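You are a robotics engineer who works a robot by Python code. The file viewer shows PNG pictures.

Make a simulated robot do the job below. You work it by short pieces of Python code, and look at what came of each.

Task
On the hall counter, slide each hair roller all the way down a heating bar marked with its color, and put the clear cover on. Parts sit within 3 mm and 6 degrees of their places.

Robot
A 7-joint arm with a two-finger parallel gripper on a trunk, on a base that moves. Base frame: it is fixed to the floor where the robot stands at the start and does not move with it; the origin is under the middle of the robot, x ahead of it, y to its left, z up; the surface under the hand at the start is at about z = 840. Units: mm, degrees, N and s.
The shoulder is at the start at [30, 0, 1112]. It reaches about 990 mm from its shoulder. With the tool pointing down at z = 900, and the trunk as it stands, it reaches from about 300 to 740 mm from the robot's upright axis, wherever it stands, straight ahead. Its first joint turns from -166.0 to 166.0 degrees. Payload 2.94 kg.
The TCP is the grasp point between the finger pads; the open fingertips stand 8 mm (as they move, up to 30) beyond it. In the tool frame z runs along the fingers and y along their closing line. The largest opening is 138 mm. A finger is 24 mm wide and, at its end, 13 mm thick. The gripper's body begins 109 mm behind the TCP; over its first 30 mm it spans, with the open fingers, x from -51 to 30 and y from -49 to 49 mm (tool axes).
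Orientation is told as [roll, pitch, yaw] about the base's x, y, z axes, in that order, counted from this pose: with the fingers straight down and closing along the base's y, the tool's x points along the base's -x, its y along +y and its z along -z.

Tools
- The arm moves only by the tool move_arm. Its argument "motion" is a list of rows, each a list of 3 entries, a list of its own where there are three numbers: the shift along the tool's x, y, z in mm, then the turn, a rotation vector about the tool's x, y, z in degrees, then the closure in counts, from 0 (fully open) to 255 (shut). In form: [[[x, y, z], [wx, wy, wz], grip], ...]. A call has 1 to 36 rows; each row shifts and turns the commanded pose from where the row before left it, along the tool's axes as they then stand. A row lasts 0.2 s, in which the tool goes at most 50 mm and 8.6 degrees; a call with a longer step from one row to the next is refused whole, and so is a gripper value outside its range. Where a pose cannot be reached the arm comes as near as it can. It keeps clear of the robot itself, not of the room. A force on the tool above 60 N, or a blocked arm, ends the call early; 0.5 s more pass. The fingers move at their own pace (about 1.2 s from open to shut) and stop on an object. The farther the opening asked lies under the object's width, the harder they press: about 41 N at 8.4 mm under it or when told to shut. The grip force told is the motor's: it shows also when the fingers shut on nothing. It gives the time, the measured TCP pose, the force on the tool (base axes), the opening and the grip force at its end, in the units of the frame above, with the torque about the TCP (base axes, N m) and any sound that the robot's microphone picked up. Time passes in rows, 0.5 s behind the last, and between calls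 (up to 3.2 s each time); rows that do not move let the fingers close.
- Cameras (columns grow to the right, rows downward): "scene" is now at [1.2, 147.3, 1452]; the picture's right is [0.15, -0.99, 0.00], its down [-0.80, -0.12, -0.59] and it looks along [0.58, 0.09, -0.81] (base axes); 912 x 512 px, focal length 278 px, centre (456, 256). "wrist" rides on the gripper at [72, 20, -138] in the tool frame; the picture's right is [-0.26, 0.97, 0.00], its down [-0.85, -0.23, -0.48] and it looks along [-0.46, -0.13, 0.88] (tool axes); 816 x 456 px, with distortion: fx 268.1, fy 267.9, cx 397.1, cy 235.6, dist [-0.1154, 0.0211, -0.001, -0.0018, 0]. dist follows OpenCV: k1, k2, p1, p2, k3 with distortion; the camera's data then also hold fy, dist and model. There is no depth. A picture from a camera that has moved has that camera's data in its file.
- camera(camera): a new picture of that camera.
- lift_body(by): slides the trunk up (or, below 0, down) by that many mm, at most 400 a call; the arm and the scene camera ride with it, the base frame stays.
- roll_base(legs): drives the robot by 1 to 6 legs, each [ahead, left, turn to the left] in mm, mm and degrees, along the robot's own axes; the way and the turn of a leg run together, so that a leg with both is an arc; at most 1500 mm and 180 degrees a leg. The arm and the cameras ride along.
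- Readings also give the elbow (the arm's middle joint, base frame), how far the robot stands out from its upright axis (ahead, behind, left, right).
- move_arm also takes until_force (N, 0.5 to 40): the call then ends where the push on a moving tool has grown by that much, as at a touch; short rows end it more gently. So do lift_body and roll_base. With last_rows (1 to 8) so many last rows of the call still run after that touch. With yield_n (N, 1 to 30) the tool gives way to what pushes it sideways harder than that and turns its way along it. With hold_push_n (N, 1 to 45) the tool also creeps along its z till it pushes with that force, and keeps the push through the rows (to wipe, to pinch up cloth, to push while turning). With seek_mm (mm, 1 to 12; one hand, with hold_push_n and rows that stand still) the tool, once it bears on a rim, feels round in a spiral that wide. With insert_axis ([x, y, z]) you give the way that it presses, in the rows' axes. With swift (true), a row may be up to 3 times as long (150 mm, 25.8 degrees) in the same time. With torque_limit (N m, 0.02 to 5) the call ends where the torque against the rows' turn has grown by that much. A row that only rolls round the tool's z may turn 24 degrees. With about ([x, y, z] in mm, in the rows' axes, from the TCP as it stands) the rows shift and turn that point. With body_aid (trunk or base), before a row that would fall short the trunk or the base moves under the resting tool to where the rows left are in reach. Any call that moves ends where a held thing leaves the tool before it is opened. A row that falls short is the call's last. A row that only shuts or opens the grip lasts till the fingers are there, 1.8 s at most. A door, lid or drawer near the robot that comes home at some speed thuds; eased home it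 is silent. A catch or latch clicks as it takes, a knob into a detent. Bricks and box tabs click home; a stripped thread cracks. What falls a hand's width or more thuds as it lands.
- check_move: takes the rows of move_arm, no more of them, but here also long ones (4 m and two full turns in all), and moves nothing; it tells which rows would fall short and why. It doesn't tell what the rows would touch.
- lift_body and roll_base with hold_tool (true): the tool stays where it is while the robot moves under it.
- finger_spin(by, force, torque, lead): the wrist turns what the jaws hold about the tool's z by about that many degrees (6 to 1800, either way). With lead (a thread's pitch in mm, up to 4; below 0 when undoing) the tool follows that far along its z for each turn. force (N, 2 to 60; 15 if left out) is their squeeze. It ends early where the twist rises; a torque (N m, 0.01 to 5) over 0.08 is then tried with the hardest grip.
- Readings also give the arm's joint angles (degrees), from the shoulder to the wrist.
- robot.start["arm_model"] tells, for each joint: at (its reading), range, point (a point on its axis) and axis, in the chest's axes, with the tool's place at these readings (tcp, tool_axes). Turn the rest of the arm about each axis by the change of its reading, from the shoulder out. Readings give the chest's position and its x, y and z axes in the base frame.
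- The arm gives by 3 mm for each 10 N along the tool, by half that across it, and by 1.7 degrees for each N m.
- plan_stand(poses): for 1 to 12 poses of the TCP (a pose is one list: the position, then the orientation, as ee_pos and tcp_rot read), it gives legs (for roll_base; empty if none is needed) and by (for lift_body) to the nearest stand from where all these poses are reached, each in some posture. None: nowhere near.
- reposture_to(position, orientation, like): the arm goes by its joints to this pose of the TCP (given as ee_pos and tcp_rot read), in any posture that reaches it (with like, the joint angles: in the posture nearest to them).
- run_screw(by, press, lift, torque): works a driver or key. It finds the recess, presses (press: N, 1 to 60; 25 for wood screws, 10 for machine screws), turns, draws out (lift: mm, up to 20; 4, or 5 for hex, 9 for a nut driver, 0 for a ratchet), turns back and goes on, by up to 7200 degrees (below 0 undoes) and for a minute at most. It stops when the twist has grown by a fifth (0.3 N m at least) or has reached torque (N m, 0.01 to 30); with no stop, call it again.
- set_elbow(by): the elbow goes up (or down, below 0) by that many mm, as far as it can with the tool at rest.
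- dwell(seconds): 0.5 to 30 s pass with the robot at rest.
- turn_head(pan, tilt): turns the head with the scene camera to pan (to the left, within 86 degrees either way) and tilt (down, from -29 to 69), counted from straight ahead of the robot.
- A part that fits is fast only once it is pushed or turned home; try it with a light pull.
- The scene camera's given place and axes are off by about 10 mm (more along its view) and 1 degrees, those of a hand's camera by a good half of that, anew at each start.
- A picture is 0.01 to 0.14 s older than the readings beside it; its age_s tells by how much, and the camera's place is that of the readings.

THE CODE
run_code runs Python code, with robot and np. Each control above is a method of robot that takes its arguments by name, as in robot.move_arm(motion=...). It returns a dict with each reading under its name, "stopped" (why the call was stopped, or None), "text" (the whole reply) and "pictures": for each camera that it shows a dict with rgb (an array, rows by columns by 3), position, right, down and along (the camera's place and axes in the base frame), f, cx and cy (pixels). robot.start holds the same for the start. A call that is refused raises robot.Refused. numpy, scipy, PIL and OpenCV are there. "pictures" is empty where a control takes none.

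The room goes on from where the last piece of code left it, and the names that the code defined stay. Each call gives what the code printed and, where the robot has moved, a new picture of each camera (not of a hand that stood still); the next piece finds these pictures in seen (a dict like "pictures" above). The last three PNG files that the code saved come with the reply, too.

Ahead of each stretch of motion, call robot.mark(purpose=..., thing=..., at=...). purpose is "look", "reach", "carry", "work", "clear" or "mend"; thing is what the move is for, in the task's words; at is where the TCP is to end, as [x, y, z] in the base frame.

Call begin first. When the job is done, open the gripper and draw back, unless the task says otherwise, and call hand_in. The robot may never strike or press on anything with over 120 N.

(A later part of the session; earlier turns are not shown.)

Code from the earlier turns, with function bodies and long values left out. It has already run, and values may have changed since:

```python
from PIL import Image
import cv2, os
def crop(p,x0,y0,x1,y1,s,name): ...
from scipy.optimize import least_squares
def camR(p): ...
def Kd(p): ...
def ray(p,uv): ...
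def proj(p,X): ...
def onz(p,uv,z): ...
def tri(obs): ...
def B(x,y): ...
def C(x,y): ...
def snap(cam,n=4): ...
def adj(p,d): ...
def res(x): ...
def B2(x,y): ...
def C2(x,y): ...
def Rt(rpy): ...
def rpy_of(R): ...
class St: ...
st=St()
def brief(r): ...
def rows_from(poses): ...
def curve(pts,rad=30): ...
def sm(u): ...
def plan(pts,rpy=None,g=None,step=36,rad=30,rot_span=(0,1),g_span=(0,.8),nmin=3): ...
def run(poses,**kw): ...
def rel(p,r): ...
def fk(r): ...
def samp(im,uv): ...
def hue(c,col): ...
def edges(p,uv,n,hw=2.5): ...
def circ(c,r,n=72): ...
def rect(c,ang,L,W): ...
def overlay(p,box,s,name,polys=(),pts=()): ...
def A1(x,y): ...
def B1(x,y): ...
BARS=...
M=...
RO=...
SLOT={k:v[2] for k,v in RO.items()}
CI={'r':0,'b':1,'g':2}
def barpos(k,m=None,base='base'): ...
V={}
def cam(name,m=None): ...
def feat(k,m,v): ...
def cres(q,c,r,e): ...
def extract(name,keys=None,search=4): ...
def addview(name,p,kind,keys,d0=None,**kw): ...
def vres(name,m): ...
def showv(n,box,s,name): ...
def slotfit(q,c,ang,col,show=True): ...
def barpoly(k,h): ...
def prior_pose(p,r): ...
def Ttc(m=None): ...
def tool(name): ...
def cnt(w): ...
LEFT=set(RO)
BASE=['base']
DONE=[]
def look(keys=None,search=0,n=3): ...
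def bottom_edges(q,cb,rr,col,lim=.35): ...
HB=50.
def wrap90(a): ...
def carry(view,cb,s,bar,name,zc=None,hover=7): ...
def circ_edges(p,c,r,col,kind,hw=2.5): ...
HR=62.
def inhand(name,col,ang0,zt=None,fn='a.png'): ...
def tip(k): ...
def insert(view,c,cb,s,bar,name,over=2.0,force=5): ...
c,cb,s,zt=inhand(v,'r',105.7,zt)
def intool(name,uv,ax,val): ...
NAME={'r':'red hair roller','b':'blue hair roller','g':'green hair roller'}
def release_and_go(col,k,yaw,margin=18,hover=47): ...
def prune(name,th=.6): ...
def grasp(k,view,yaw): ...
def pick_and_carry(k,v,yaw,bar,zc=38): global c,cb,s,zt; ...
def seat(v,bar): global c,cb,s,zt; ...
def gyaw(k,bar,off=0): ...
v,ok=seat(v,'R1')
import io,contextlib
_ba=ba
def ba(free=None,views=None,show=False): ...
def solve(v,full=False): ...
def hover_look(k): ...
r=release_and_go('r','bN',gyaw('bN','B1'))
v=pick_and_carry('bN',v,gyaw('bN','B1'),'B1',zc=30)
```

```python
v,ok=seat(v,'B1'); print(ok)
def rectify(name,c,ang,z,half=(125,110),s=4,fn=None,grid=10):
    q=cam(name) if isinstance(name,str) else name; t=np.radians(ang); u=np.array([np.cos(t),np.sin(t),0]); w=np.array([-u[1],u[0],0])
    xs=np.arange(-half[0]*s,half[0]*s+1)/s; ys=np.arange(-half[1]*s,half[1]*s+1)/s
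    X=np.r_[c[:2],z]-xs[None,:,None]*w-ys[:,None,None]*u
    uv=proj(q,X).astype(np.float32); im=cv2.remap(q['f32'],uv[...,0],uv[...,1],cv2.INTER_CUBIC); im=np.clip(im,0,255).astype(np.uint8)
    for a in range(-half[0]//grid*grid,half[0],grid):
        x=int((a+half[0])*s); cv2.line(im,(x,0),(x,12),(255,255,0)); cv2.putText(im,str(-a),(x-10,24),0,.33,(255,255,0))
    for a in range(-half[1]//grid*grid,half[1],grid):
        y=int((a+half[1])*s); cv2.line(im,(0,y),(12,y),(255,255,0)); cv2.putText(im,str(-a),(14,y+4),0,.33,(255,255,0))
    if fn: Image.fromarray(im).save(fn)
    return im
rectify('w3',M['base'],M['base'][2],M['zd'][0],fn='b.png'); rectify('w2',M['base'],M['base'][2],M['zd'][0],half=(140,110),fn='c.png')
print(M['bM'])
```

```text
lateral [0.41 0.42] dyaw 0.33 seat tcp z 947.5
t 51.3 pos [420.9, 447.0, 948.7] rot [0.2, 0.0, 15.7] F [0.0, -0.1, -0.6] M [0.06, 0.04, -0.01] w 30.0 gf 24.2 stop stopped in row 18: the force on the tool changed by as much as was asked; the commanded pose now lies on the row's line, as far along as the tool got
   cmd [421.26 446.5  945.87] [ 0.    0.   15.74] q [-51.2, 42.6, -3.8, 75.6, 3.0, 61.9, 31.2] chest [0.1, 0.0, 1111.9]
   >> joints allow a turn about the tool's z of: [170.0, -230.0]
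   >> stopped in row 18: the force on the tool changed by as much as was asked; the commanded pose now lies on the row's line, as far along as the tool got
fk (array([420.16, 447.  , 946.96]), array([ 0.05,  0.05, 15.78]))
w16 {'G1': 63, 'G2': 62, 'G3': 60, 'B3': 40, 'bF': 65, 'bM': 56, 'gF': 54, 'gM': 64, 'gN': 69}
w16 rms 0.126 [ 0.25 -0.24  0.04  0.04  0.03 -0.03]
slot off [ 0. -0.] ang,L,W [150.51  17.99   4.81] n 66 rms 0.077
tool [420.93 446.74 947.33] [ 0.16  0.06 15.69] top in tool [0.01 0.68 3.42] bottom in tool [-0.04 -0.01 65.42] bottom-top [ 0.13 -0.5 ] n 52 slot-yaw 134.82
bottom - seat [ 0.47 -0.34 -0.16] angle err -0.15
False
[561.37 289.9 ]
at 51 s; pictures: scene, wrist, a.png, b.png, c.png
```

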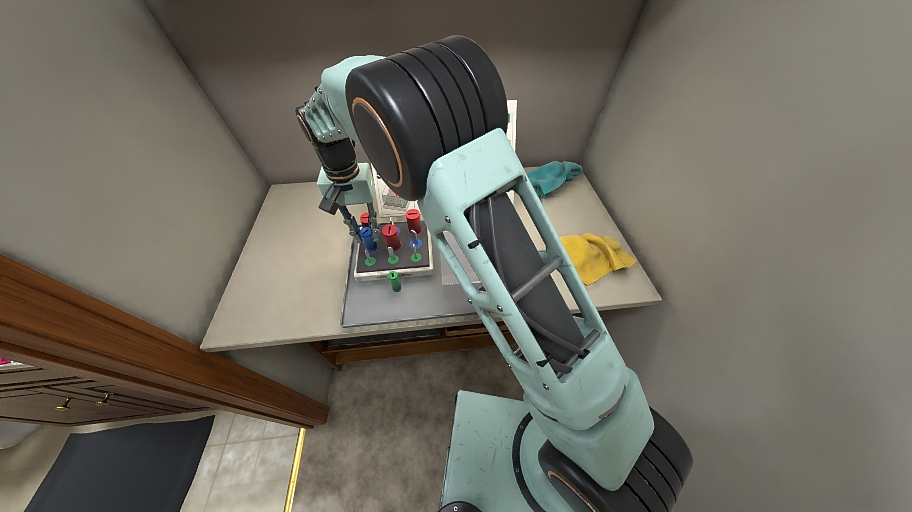

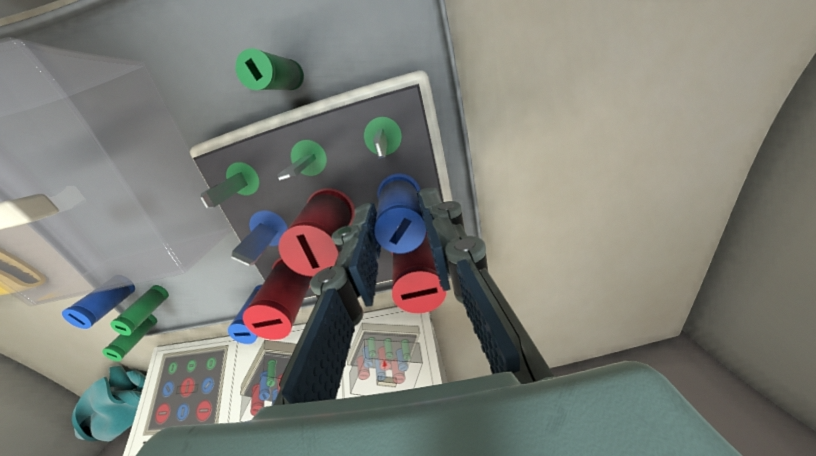

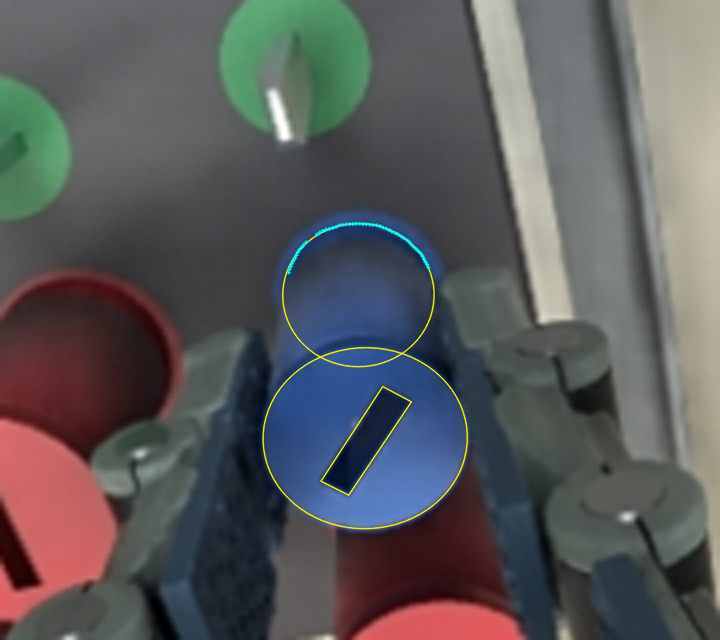

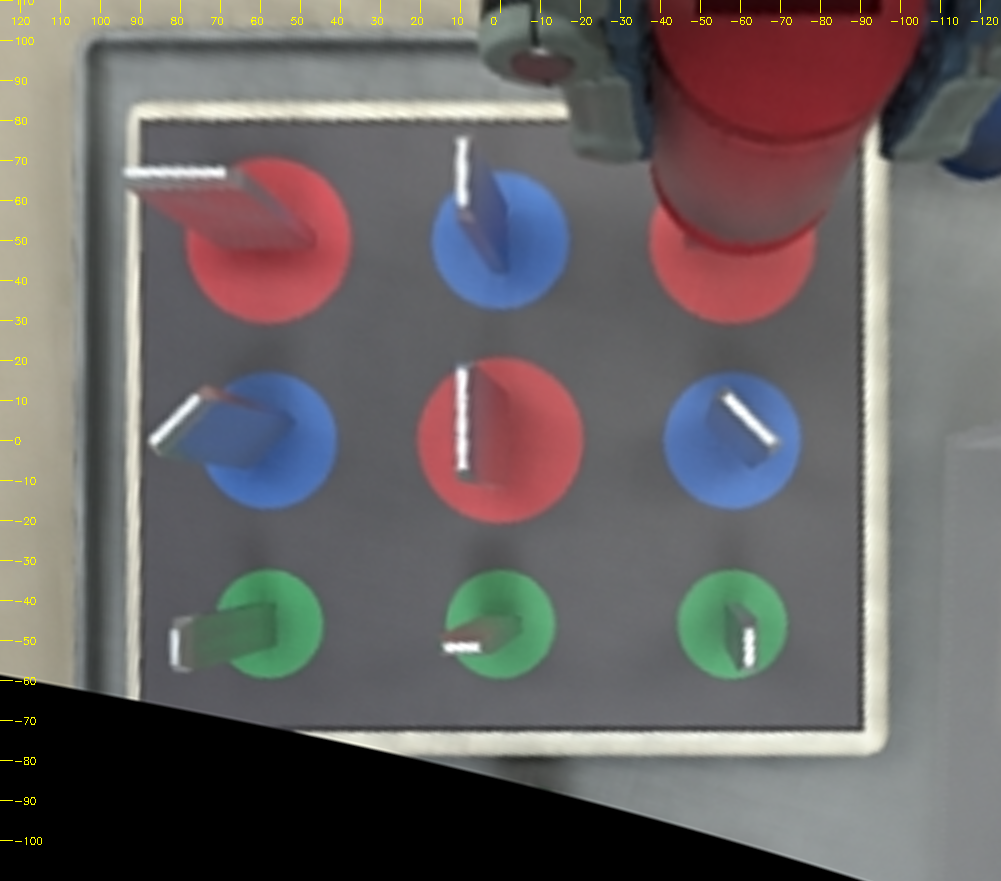

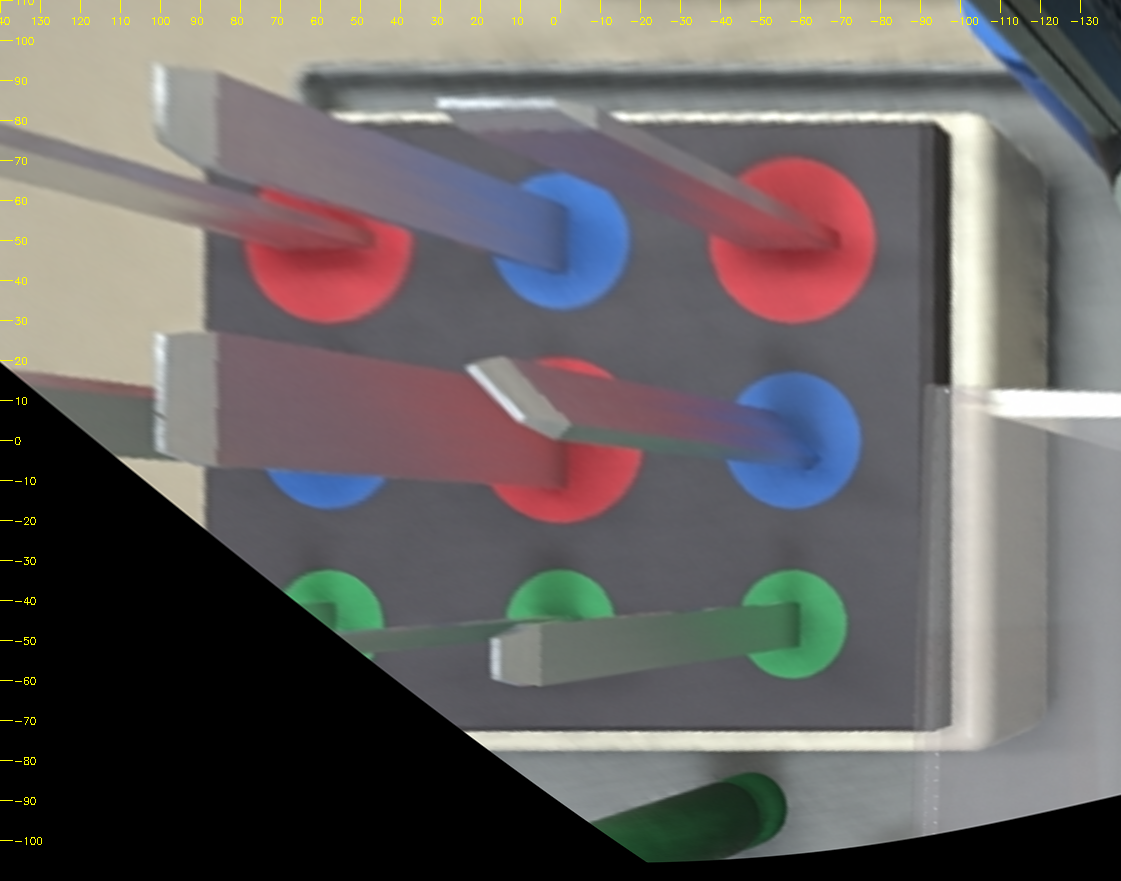

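```python
def seat(v,bar):
    global c,cb,s,zt
    col=bar[0].lower(); r=insert(v,c,cb,s,bar,NAME[col]); DONE.append(bar)
    v=look(); solve(v); a=M[BASE[0]][2]+BARS[bar][2]; c,cb,s,zt=inhand(v,col,a,zt); d=cb-barpos(bar,base=BASE[0])
    if r['stopped']: st.p[2]=tool(v)[0][2]+.8
    print('bottom - seat',d,'angle err',round(wrap90(s[2]-a),2))
    return v,(abs(d[2])<0.7 and np.linalg.norm(d[:2])<1.5)
def fetch(col,k,bar,off=0,zc=38,margin=18):
    r=release_and_go(col,k,gyaw(k,bar,off),margin); assert not r['stopped']
    v=hover_look(k); assert np.linalg.norm(tool(v)[0][:2]-M[k])<4
    return pick_and_carry(k,v,gyaw(k,bar,off),bar,zc=zc)
st.p[2]=948.1
v=fetch('b','bM','B3',off=6,zc=34,margin=16)
```

```text
t 51.8 pos [420.9, 447.0, 948.6] rot [0.2, 0.0, 15.7] F [0.3, 0.1, 0.0] M [0.03, -0.04, -0.01] w 38.9 gf 0.0 stop None
   cmd [421.26 446.5  948.1 ] [ 0.    0.   15.74] q [-51.2, 42.6, -3.8, 75.6, 3.1, 61.8, 31.2] chest [0.1, 0.0, 1111.9]
   >> mean force: [0.03, -0.14, 0.14]
   >> joints allow a turn about the tool's z of: [170.0, -230.0]
17 every row is in reach
t 55.5 pos [561.0, 290.3, 950.2] rot [-0.3, -0.1, 58.0] F [0.0, 0.3, -0.4] M [-0.02, 0.01, 0.01] w 44.8 gf 0.1 stop None
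   cmd [561.37 288.9  950.78] [ 0.    0.   58.05] q [-26.6, 44.2, 3.6, 72.1, -3.0, 63.7, -27.5] chest [0.1, 0.0, 1111.9]
   >> joints allow a turn about the tool's z of: [230.0, -170.0]
w17 {'G1': 39, 'G2': 64, 'G3': 60, 'B3': 58, 'bF': 17, 'bM': 61, 'gF': 65, 'gM': 70, 'gN': 50}
w17 rms 0.113 [-0.19 -0.27  0.13 -0.04  0.07 -0.01]
bM [561.41 289.93]
slot off [0.09 0.05] ang,L,W [96.87 17.76  4.78] n 66 rms 0.032
tool [561.21 289.67 950.06] [-0.16  0.09 57.97]
shift [  0.2    0.26 -42.77] dyaw -0.1
t 57.8 pos [561.0, 290.5, 906.4] rot [-0.3, -0.1, 58.0] F [1.2, -1.0, -0.4] M [0.02, -0.01, -0.02] w 29.8 gf 24.6 stop None
   cmd [561.57 289.15 908.01] [ 0.    0.   57.96] q [-26.6, 47.3, 3.6, 73.9, -3.2, 58.8, -27.3] chest [0.1, 0.0, 1111.9]
   >> joints allow a turn about the tool's z of: [230.0, -170.0]
w18 {'G1': 39, 'G2': 64, 'G3': 60, 'B3': 58, 'gF': 66, 'gM': 72}
w18 rms 0.104 [ 0.06 -0.55  0.26 -0.02  0.06 -0.03]
slot off [ 0. -0.] ang,L,W [96.96 17.83  4.89] n 66 rms 0.034
tool [561.54 289.63 906.93] [-0.16  0.05 57.95] top in tool [-0.33  0.3   3.15] bottom in tool [-0.32  0.42 65.15] bottom-top [ 0.01 -0.08] n 51 slot-yaw 39.01
turn -36.29708088684875 rows 15 every row is in reach
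t 61.2 pos [452.6, 336.6, 1004.0] rot [-0.2, -0.1, 21.9] F [-0.6, 0.4, -0.6] M [0.02, 0.01, -0.01] w 29.8 gf 24.8 stop None
   cmd [ 451.55  334.8  1005.29] [ 0.    0.   21.66] q [-39.7, 30.5, -1.5, 86.6, 0.6, 62.9, 16.4] chest [0.3, 0.1, 1111.9]
   >> joints allow a turn about the tool's z of: [190.0, -230.0]
w19 {'G1': 59, 'G2': 61, 'G3': 64, 'B3': 48, 'bF': 65, 'gF': 65, 'gM': 72, 'gN': 72}
w19 rms 0.117 [-0.34  0.16 -0.24 -0.07  0.05 -0.01]
slot off [-0. -0.] ang,L,W [60.76 17.87  4.89] n 66 rms 0.037
tool [ 452.14  335.97 1003.83] [-0.24  0.05 21.82] top in tool [-0.31  0.31  3.15] bottom in tool [-0.24  0.39 65.15] bottom-top [-0.05 -0.21] n 53 slot-yaw 38.94
bottom - bar tip [0.58 0.54 6.61] angle err 0.1
at 61 s; pictures: scene, wrist, b.png, a.png
```

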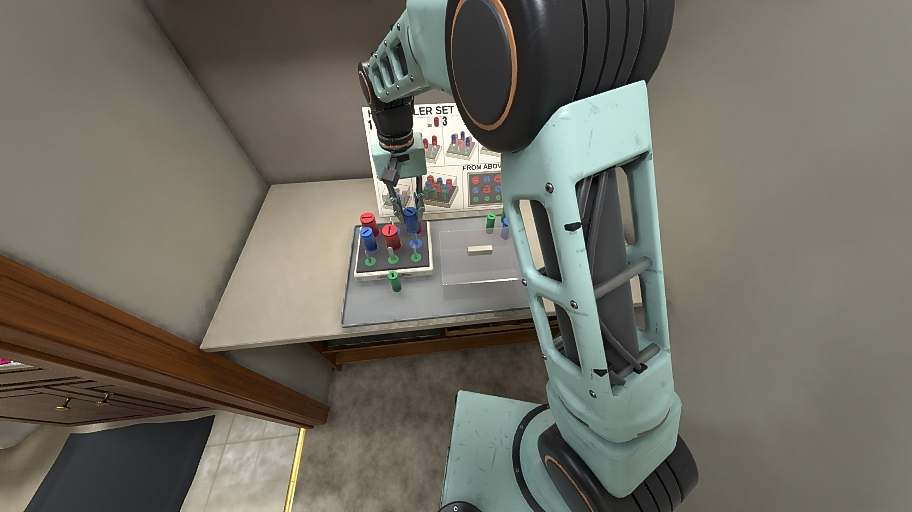

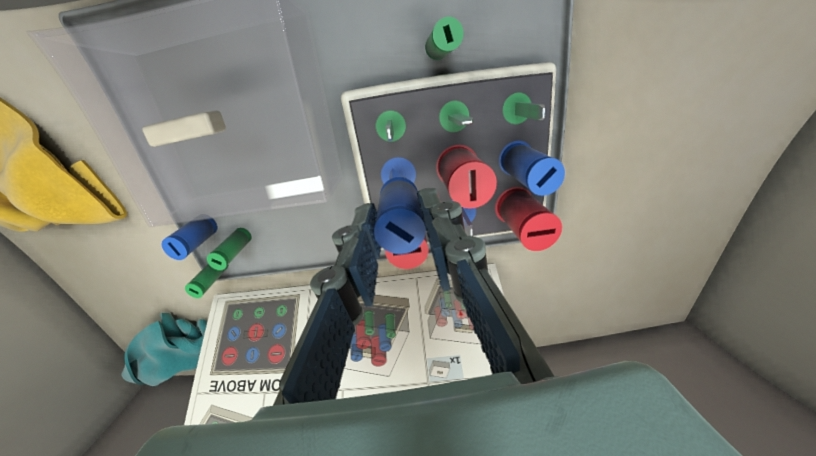

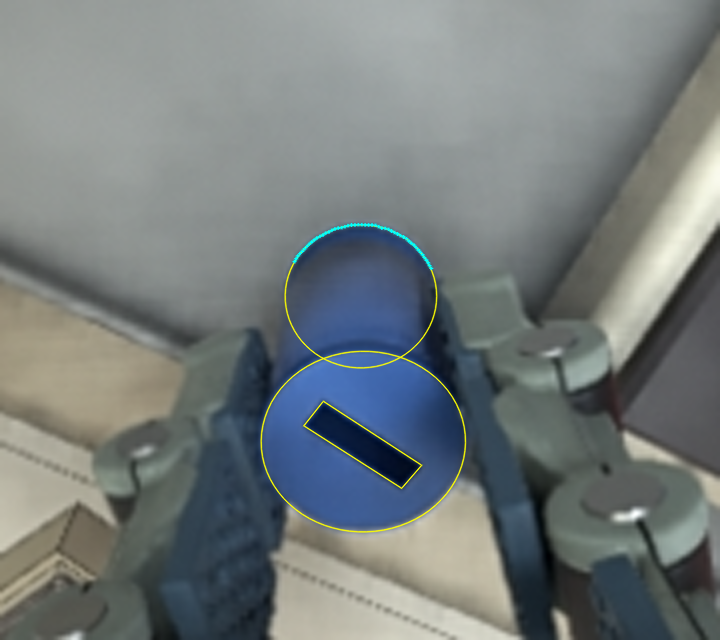

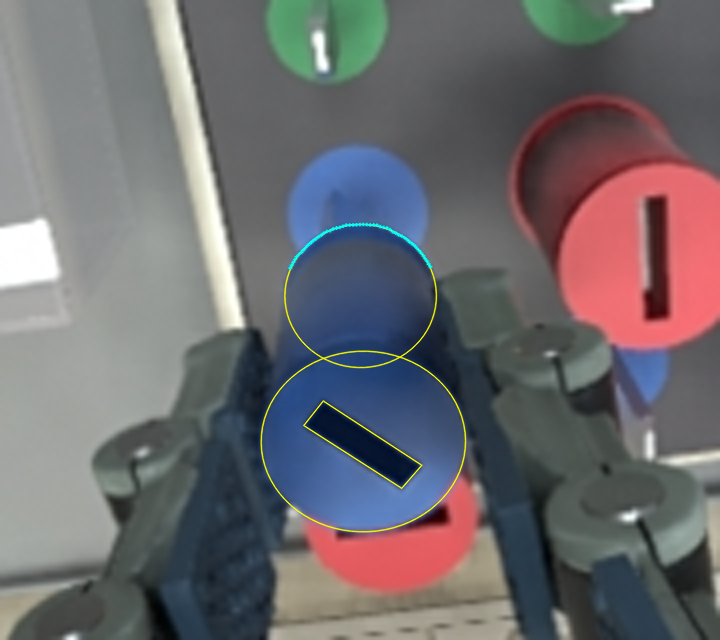

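```python
v,ok=seat(v,'B3'); print(ok)
def enh(im):
    lab=cv2.cvtColor(im,cv2.COLOR_RGB2LAB).astype(np.float32)
    lab[...,0]=np.clip((lab[...,0]-np.median(lab[...,0]))*2.6+140,0,255); lab[...,1:]=np.clip((lab[...,1:]-128)*3+128,0,255)
    return cv2.cvtColor(lab.astype(np.uint8),cv2.COLOR_LAB2RGB)
crop(enh(V['w19']['p']['rgb']),10,0,380,300,3.6,'b.png'); crop(enh(V['w9']['p']['rgb']),0,80,370,360,3.6,'c.png')
crop(enh(V['w1']['p']['rgb']),235,0,605,220,3.6,'d.png')
```

```text
lateral [-0.59 -0.59] dyaw -0.1 seat tcp z 947.2
t 65.0 pos [450.2, 334.8, 947.1] rot [-0.2, -0.1, 21.9] F [-0.7, -0.2, 3.1] M [-0.03, 0.04, -0.03] w 29.8 gf 24.2 stop None
   cmd [450.96 334.21 946.18] [ 0.    0.   21.56] q [-40.9, 34.3, -3.1, 90.5, 1.8, 55.3, 15.4] chest [0.0, -0.1, 1112.1]
   >> joints allow a turn about the tool's z of: [190.0, -230.0]
fk (array([450.55, 334.93, 946.81]), array([-0.27, -0.02, 21.91]))
w20 {'G1': 60, 'G2': 60, 'G3': 64, 'bF': 67, 'gF': 63, 'gM': 67, 'gN': 49}
w20 rms 0.121 [ 0.55 -0.13 -0.16  0.01  0.06 -0.03]
slot off [-0. -0.] ang,L,W [60.76 17.88  4.93] n 66 rms 0.039
tool [450.9  335.07 946.8 ] [-0.17  0.02 21.81] top in tool [-0.3   0.3   3.15] bottom in tool [-0.46  0.39 65.15] bottom-top [ 0.16 -0.04] n 55 slot-yaw 38.94
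bottom - seat [-0.46 -0.19 -0.42] angle err 0.1
True
at 65 s; pictures: scene, wrist, b.png, c.png, d.png
```

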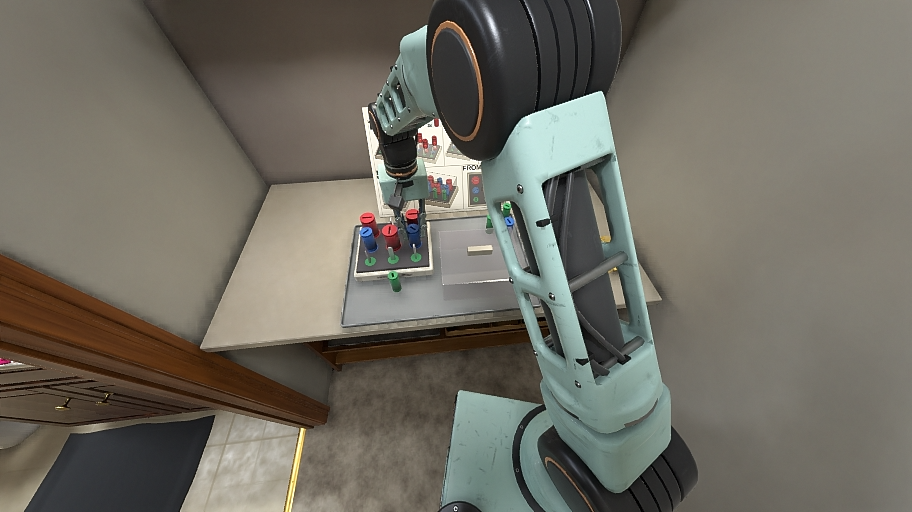

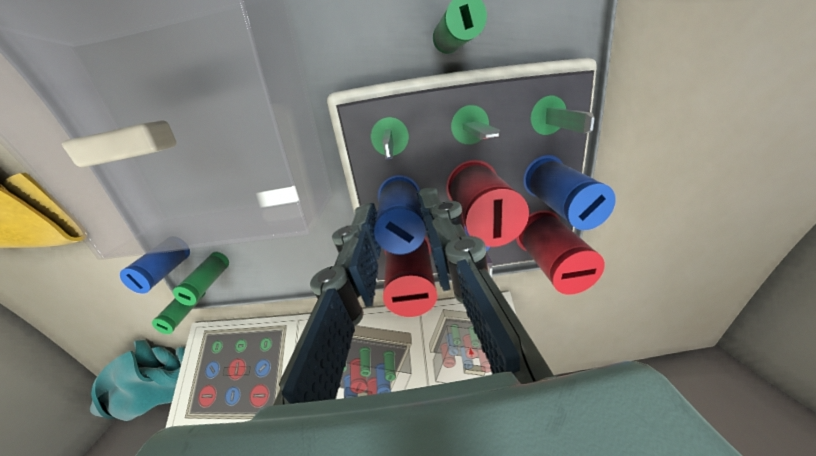

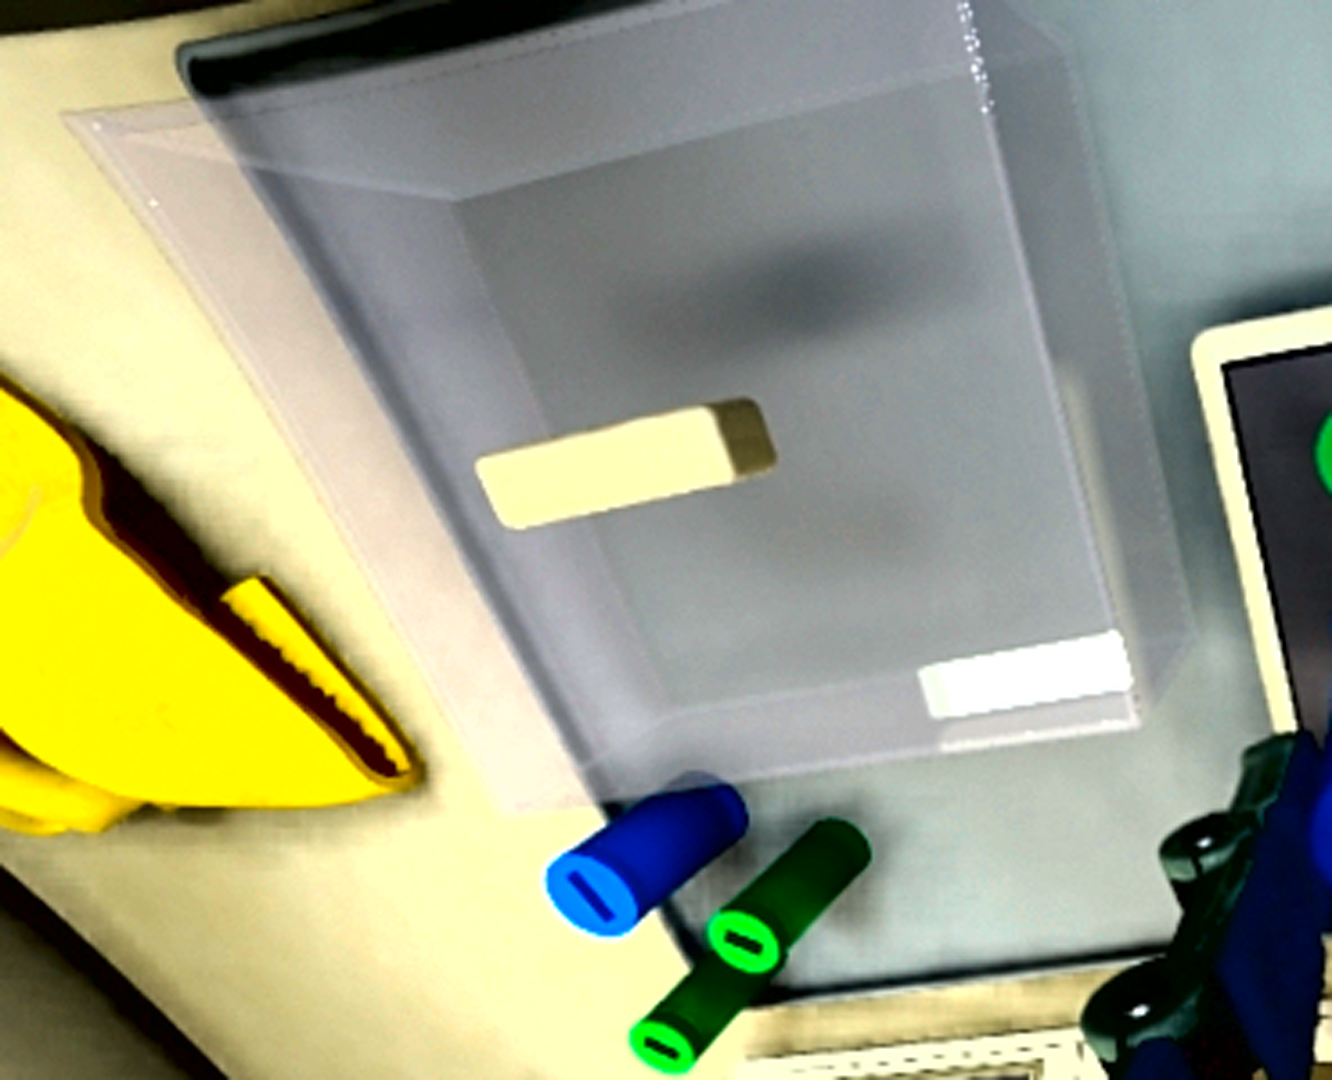

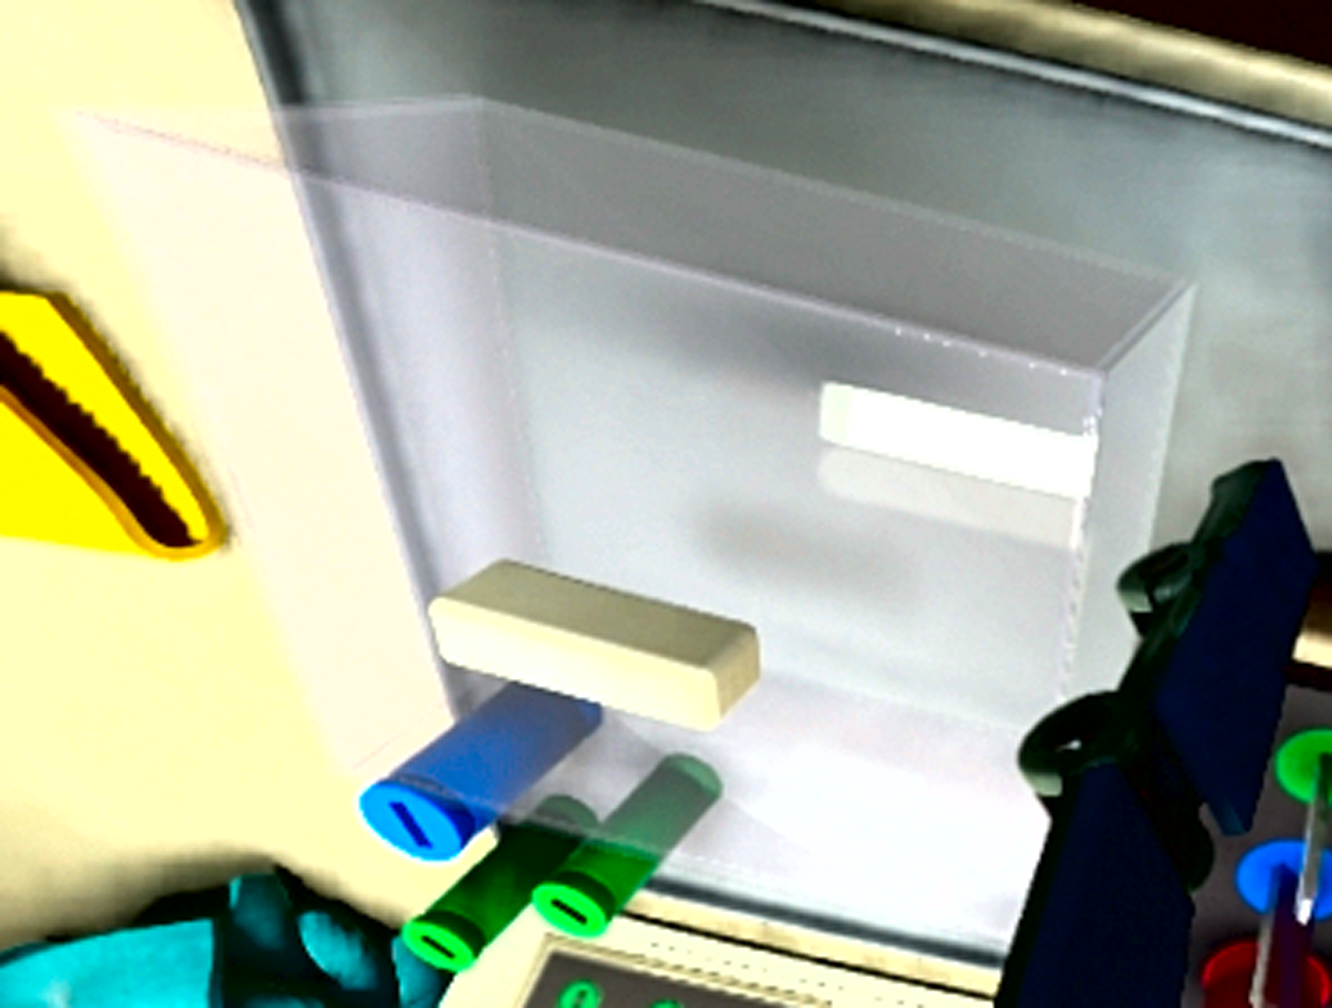

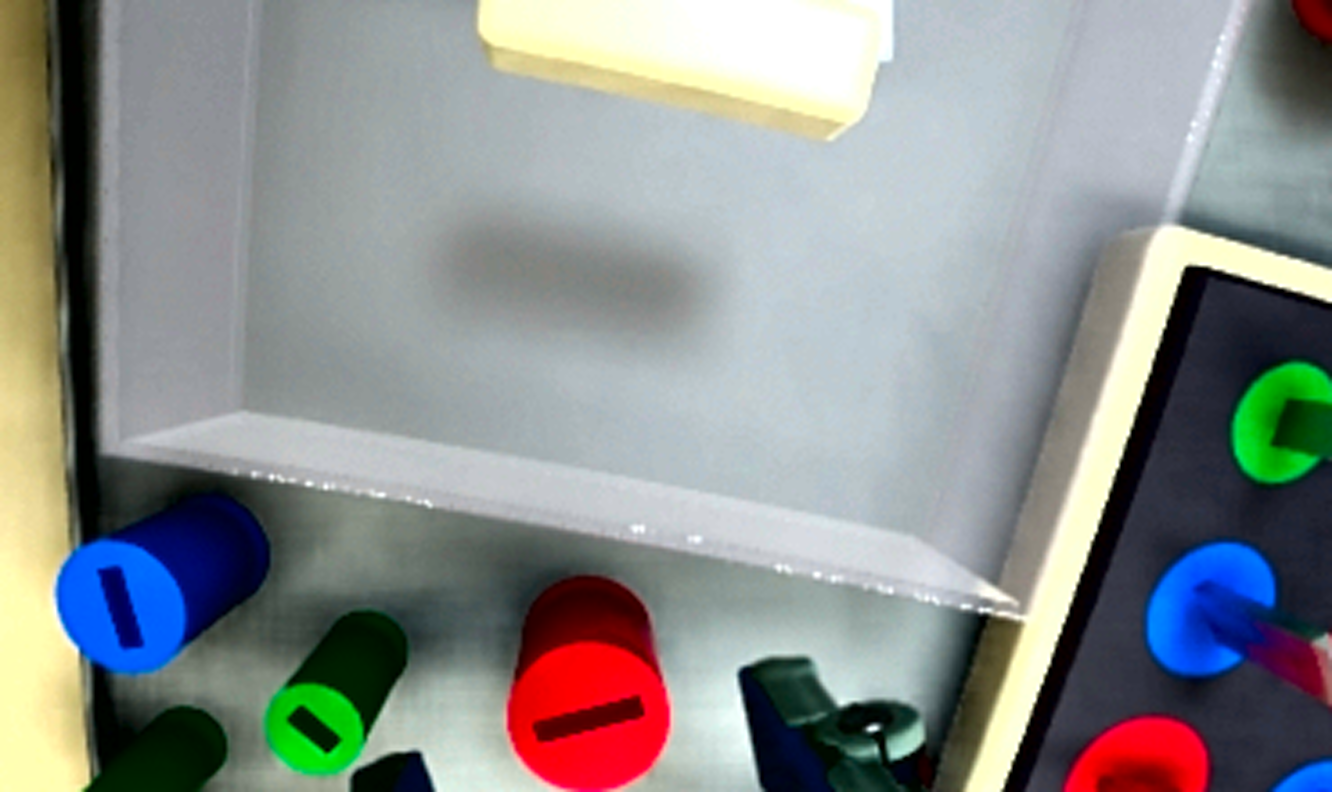

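```python
def U(x0,y0,s): return lambda x,y:np.array([x0+(x+.5)/s-.5,y0+(y+.5)/s-.5])
a,b,d=U(10,0,3.6),U(0,80,3.6),U(235,0,3.6)
# (view, along sign, across sign, top?, pixel)
OB=[('w19',-1,-1,1,a(63,113)),('w19',1,-1,1,a(500,813)),('w19',1,1,1,a(1139,727)),('w19',1,1,0,a(1196,638)),('w19',-1,1,0,a(1075,40)),
('w9',-1,-1,1,b(66,108)),('w9',-1,1,1,b(1106,374)),('w9',-1,1,0,b(1197,284)),('w9',-1,-1,0,b(474,94)),('w9',1,-1,1,b(343,772)),
('w1',1,-1,1,d(101,456)),('w1',1,1,1,d(1031,620))]
zt0=M['zr'][0]-HR
def cpt(x,i,j,t):
    an=np.radians(x[2]); u=np.array([np.cos(an),np.sin(an)]); w=np.array([-u[1],u[0]]); return np.r_[x[:2]+i*x[3]*u+j*x[4]*w,zt0+t*x[5]]
oc=least_squares(lambda x:np.concatenate([proj(cam(n),cpt(x,i,j,t))-uv for n,i,j,t,uv in OB]),[416,160,15,80,94,76]); CV=oc.x; print(CV,oc.fun.std(),zt0)
an=np.radians(CV[2]); u=np.array([np.cos(an),np.sin(an)]); w=np.array([-u[1],u[0]])
for k in ('bF','gM','gF'): print(k,M[k],SLOT[k],'from back wall',(M[k]-CV[:2])@u-CV[3],'across',(M[k]-CV[:2])@w)
```

```text
[417.45 163.08  13.87  80.84  94.68  77.38] 0.7413729054378057 841.7842441938548
bF [554.57  95.32] 29.178138721985306 from back wall 36.04616793530005 across -98.64745059868632
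gM [564.99 144.18] 69.09679722575311 from back wall 57.86949697097302 across -53.70299318290992
gF [614.8 102.6] 63.63293121910925 from back wall 96.26381754077187 across -106.01091255207517
at 65 s; pictures: none, as the robot has not moved
```

```python
v=fetch('b','bF','B2',off=0,zc=38,margin=16)
```

```text
t 65.6 pos [450.2, 334.1, 945.1] rot [-0.2, -0.1, 21.3] F [-0.2, 0.3, 0.2] M [0.02, -0.01, -0.03] w 38.8 gf 0.1 stop None
   cmd [450.96 334.21 946.18] [ 0.    0.   21.56] q [-40.9, 34.5, -3.2, 90.6, 1.9, 55.0, 15.9] chest [0.0, 0.0, 1112.0]
   >> mean force: [0.36, 0.07, 1.36]
   >> joints allow a turn about the tool's z of: [190.0, -230.0]
15 every row is in reach
t 69.0 pos [553.2, 96.7, 950.3] rot [0.1, 0.0, 29.2] F [0.4, 0.5, 0.4] M [0.0, -0.02, -0.01] w 45.0 gf 0.1 stop None
   cmd [554.57  94.32 950.78] [ 0.    0.   29.18] q [-13.7, 33.3, -4.7, 91.7, 3.3, 55.2, -21.1] chest [0.1, 0.0, 1112.1]
   >> joints allow a turn about the tool's z of: [230.0, -190.0]
w21 {'G2': 21, 'G3': 61, 'B2': 27, 'bF': 58, 'gF': 60}
w21 rms 0.13 [-0.45 -0.31 -0.12 -0.   -0.04 -0.1 ]
bF [554.58  95.32]
slot off [0.03 0.02] ang,L,W [29.8  17.84  4.78] n 66 rms 0.068
tool [553.26  95.17 950.25] [ 0.12  0.07 28.98]
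shift [  1.31   0.15 -42.96] dyaw 0.82
t 71.3 pos [555.5, 96.3, 906.2] rot [0.2, 0.1, 29.9] F [-0.4, -1.1, 0.0] M [0.04, 0.02, -0.01] w 29.8 gf 24.5 stop None
   cmd [555.88  94.46 907.82] [ 0.  0. 30.] q [-13.3, 37.3, -4.1, 92.9, 3.4, 50.2, -22.1] chest [0.1, 0.0, 1112.0]
   >> joints allow a turn about the tool's z of: [230.0, -190.0]
w22 {'gF': 60}
w22 rms 0.156 [ 0.18 -0.4   0.44 -0.02 -0.02 -0.03]
slot off [-0. -0.] ang,L,W [29.86 17.91  4.91] n 66 rms 0.041
tool [555.35  95.41 907.12] [ 0.18  0.17 29.86] top in tool [0.72 0.55 3.34] bottom in tool [ 0.65  0.14 65.34] bottom-top [ 0.01 -0.25] n 52 slot-yaw 0.01
turn -14.203658422725283 rows 21 every row is in reach
t 75.8 pos [485.2, 404.5, 1004.5] rot [0.0, -0.3, 15.7] F [-0.1, -1.1, -0.6] M [-0.01, 0.01, -0.03] w 29.8 gf 24.7 stop None
   cmd [ 485.6   403.87 1005.11] [ 0.   0.  15.8] q [-43.4, 41.8, -2.9, 67.2, 1.9, 70.8, 24.8] chest [0.2, 0.1, 1111.6]
   >> joints allow a turn about the tool's z of: [170.0, -220.0]
w23 {'G1': 56, 'G2': 65, 'G3': 57, 'B2': 42, 'gF': 61, 'gM': 60}
w23 rms 0.125 [-0.29 -0.07  0.22  0.    0.    0.07]
slot off [0. 0.] ang,L,W [15.6  17.99  4.95] n 66 rms 0.038
tool [ 484.68  404.68 1003.85] [-0.   -0.24 15.82] top in tool [0.69 0.56 3.33] bottom in tool [ 0.87 -0.05 65.33] bottom-top [ 0.25 -0.57] n 47 slot-yaw -0.22
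bottom - bar tip [-0.04 -0.46  6.44] angle err -0.06
at 76 s; pictures: scene, wrist, b.png, a.png
```

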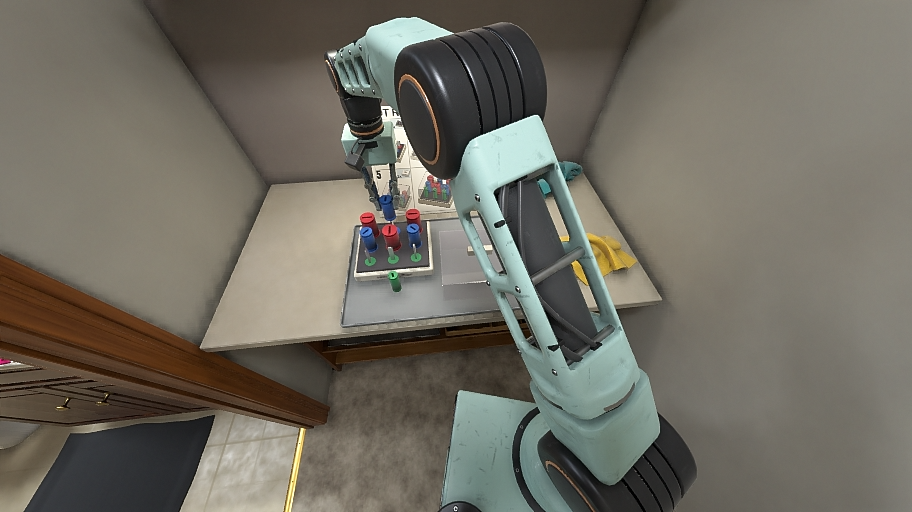

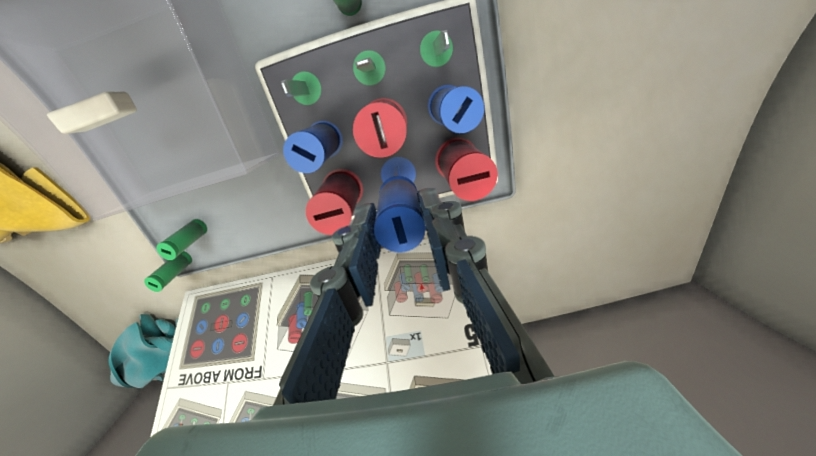

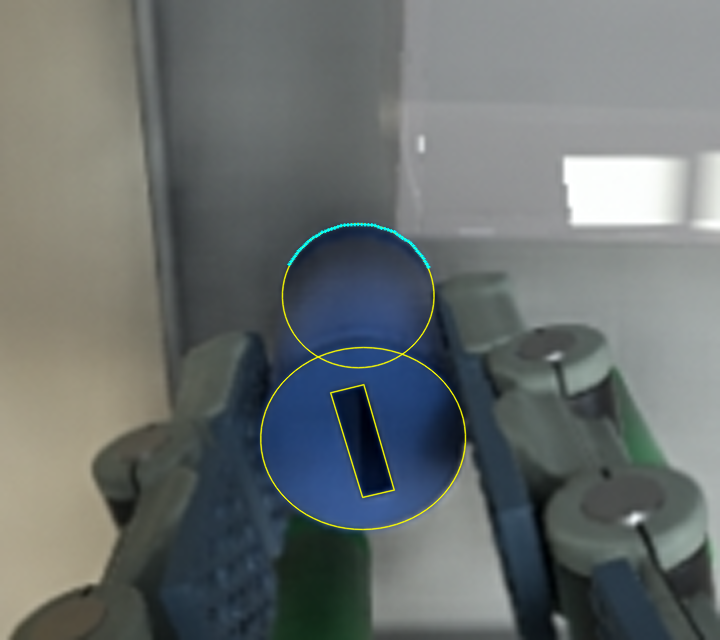

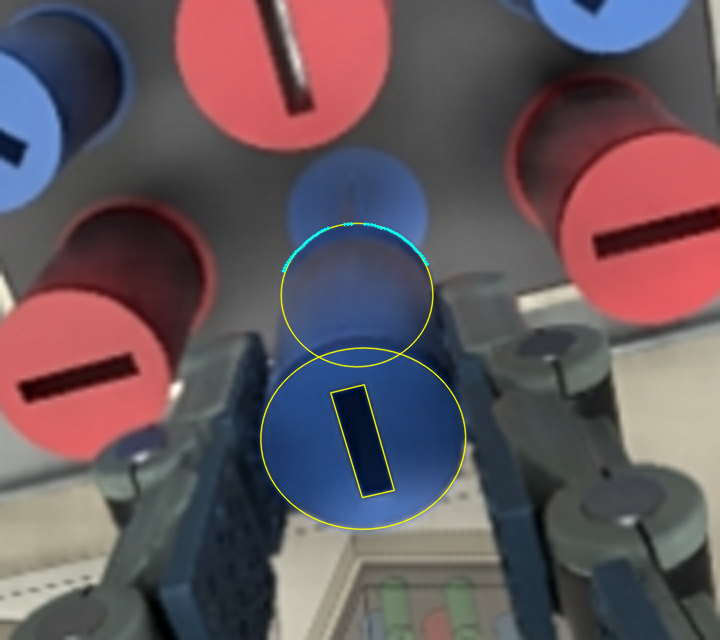

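```python
def feat(k,m,v):
    if k in BARS: return barpos(k,m,v.get('base','base')),m['rd'][CI[k[0].lower()]]
    if k[1]=='_': return m[k],m['rr'][CI[k[0]]]
    return np.r_[m[k],m['zr']],m['rr'][CI[k[0]]]
def addtop(bar):
    k=bar[0].lower()+'_'+bar; M[k]=barpos(bar)+[0,0,HR]; RO[k]=None; LEFT.add(k); return k
since={'R3':11,'R2':11,'R1':17,'B1':17,'B3':23}
for bar in since: addtop(bar)
for n in ('w11','w12','w15','w16','w19','w20','w23'):
    old=V[n]['e']; extract(n,[b[0].lower()+'_'+b for b in since if since[b]<=int(n[1:])],search=0); V[n]['e'].update(old)
tk=[k for k in RO if k[1]=='_']; ba(free=tk)
for n in ('w11','w12','w15','w16','w19','w20','w23'): prune(n)
ba(free=tk+['v_w23'])
for k in tk: print(k,M[k]-barpos(k[2:])-[0,0,HR])
c,cb,s,zt=inhand(v,'b',15.66,zt); d=cb-barpos('B2')-[0,0,HB]; print(d); assert np.linalg.norm(d[:2])<1.5
v,ok=seat(v,'B2'); print(ok)
```

```text
w11 {'r_R3': 68, 'r_R2': 72}
w12 {'r_R3': 65, 'r_R2': 72}
w15 {'r_R3': 66, 'r_R2': 52}
w16 {'r_R3': 68, 'r_R2': 54}
w19 {'r_R3': 36, 'r_R2': 68, 'r_R1': 72, 'b_B1': 70}
w20 {'r_R3': 69, 'r_R2': 52, 'r_R1': 67, 'b_B1': 68}
w23 {'r_R3': 54, 'r_R2': 70, 'r_R1': 64, 'b_B1': 62, 'b_B3': 68}
r_R3 [ 0.1  -0.46 -0.2 ]
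r_R2 [-0.42 -0.6  -0.03]
r_R1 [-0.38  0.38 -0.47]
b_B1 [ 0.42 -0.19 -0.3 ]
b_B3 [-0.74  0.03  0.22]
slot off [0. 0.] ang,L,W [15.6  17.99  4.95] n 66 rms 0.038
tool [ 484.67  404.67 1003.78] [-0.02 -0.24 15.82] top in tool [0.69 0.56 3.33] bottom in tool [ 0.87 -0.05 65.33] bottom-top [ 0.26 -0.58] n 47 slot-yaw -0.22
[-0.04 -0.48  6.38]
lateral [0.1  0.33] dyaw 0.06 seat tcp z 947.4
t 79.6 pos [483.9, 405.2, 948.7] rot [0.0, -0.4, 15.8] F [-0.3, 1.2, 3.2] M [0.06, 0.08, 0.0] w 29.8 gf 25.1 stop None
   cmd [485.7  404.2  946.23] [ 0.    0.   15.86] q [-43.3, 45.0, -2.6, 71.2, 2.0, 63.5, 24.7] chest [-0.2, -0.1, 1111.7]
   >> joints allow a turn about the tool's z of: [170.0, -220.0]
fk (array([484.41, 405.7 , 946.42]), array([ 0.1 , -0.32, 15.87]))
w24 {'G1': 57, 'G2': 62, 'G3': 59, 'b_B1': 69, 'b_B3': 72, 'gF': 63, 'gM': 66, 'r_R1': 53, 'r_R2': 71, 'r_R3': 50}
w24 rms 0.13 [ 0.65 -0.15 -0.22 -0.04  0.01 -0.01]
slot off [-0. -0.] ang,L,W [15.59 17.95  4.96] n 55 rms 0.052
tool [484.87 405.16 947.06] [ 0.07 -0.3  15.82] top in tool [0.65 0.53 3.33] bottom in tool [ 0.71  0.01 65.33] bottom-top [ 0.37 -0.36] n 22 slot-yaw -0.23
bottom - seat [ 0.33  0.22 -0.34] angle err -0.07
True
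at 80 s; pictures: scene, wrist, a.png
```

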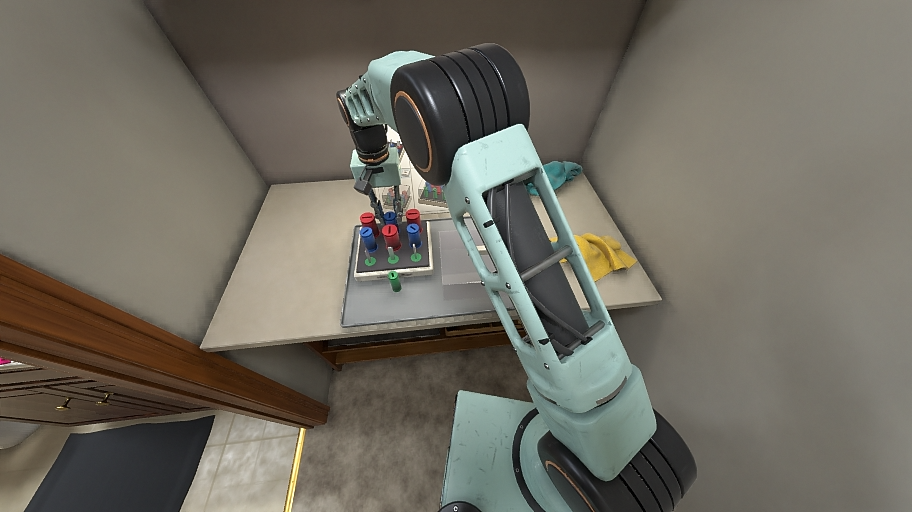

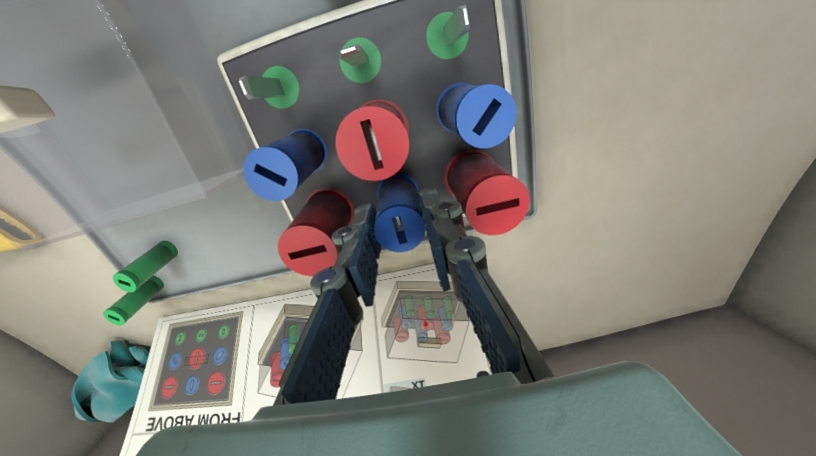

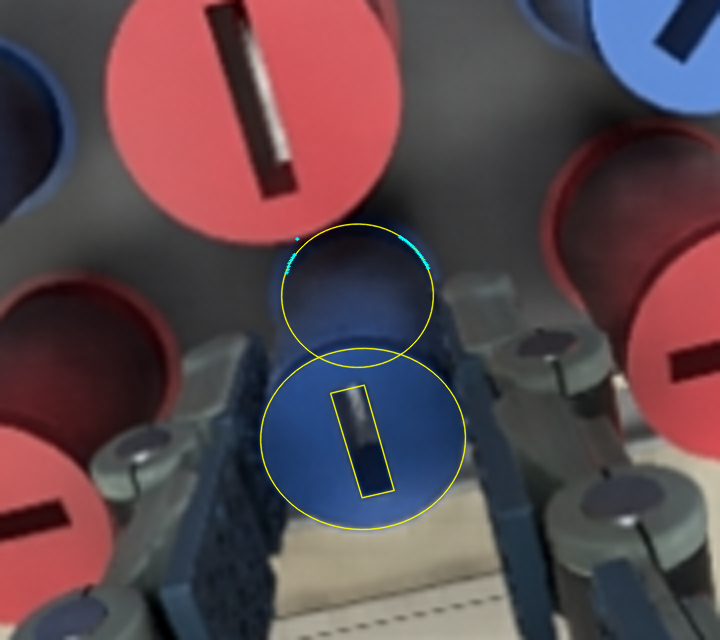

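```python
addtop('B2')
v=fetch('b','gN','G1',off=0,zc=30,margin=18)
```

```text
t 80.6 pos [483.8, 404.9, 948.6] rot [0.0, -0.3, 15.8] F [0.3, 0.9, 0.8] M [-0.01, 0.01, -0.02] w 38.8 gf 0.1 stop None
   cmd [485.7  404.2  946.23] [ 0.    0.   15.86] q [-43.3, 45.0, -2.7, 71.1, 1.9, 63.7, 24.8] chest [0.1, 0.0, 1111.6]
   >> mean force: [-0.39, -0.43, 0.01]
   >> joints allow a turn about the tool's z of: [170.0, -220.0]
10 every row is in reach
t 83.0 pos [331.4, 359.3, 949.7] rot [-0.1, 0.1, 26.4] F [0.5, 0.2, -0.4] M [-0.03, 0.03, -0.01] w 41.7 gf 0.1 stop None
   cmd [332.63 357.72 950.78] [ 0.    0.   26.62] q [-49.0, 24.7, 1.2, 106.0, -0.7, 49.3, 24.1] chest [0.2, 0.0, 1111.6]
   >> joints allow a turn about the tool's z of: [200.0, -240.0]
w25 {'G2': 59, 'b_B1': 44, 'b_B2': 39, 'b_B3': 40, 'gF': 62, 'gM': 71, 'gN': 59, 'r_R1': 22, 'r_R2': 67, 'r_R3': 48}
w25 rms 0.166 [ 0.34 -0.13  0.18 -0.    0.19  0.02]
gN [332.64 358.72]
slot off [ 0.05 -0.02] ang,L,W [27.01 11.74  4.76] n 48 rms 0.045
tool [331.95 358.89 950.  ] [ 0.05  0.27 26.43]
shift [  0.68  -0.17 -42.71] dyaw 0.58
t 85.2 pos [333.1, 359.4, 907.5] rot [0.0, 0.0, 27.2] F [-0.6, 0.9, 0.8] M [0.03, -0.02, 0.01] w 23.1 gf 24.0 stop None
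   cmd [333.31 357.55 908.07] [ 0.    0.   27.21] q [-48.6, 28.9, 1.4, 107.8, -1.0, 43.4, 23.4] chest [0.1, 0.0, 1111.6]
   >> joints allow a turn about the tool's z of: [200.0, -240.0]
w26 {'G1': 30, 'G2': 60, 'gF': 61, 'gM': 66}
w26 rms 0.135 [ 0.13 -0.02 -0.28  0.02  0.06 -0.01]
slot off [0. 0.] ang,L,W [27.15 11.84  4.86] n 48 rms 0.035
tool [333.21 357.81 906.94] [ 0.05  0.12 27.17] top in tool [-0.06 -0.06  3.16] bottom in tool [-0.03  0.88 65.16] bottom-top [-0.59  0.81] n 46 slot-yaw -0.02
turn -11.495887460373808 rows 9 every row is in reach
t 87.5 pos [376.1, 434.5, 1003.9] rot [-0.2, 0.1, 15.7] F [-0.7, -1.3, 0.2] M [0.0, -0.02, -0.02] w 23.1 gf 24.3 stop None
   cmd [ 376.6   433.72 1005.36] [ 0.    0.   15.71] q [-51.2, 33.1, 0.5, 82.3, -0.4, 64.8, 36.0] chest [0.1, 0.1, 1111.6]
   >> joints allow a turn about the tool's z of: [170.0, -240.0]
w27 {'G1': 52, 'G2': 57, 'G3': 59, 'b_B1': 25, 'b_B3': 68, 'gF': 44, 'gM': 67, 'r_R1': 52, 'r_R2': 19, 'r_R3': 36}
w27 rms 0.127 [-0.3   0.37  0.48  0.02  0.05 -0.01]
slot off [0. 0.] ang,L,W [15.78 11.86  4.89] n 48 rms 0.041
tool [ 375.8   434.52 1003.61] [-0.15  0.19 15.71] top in tool [-0.06 -0.04  3.16] bottom in tool [ 0.07  0.86 65.16] bottom-top [-0.52  0.62] n 49 slot-yaw 0.08
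bottom - bar tip [-0.81  0.25  6.39] angle err 0.12
at 87 s; pictures: scene, wrist, b.png, a.png
```

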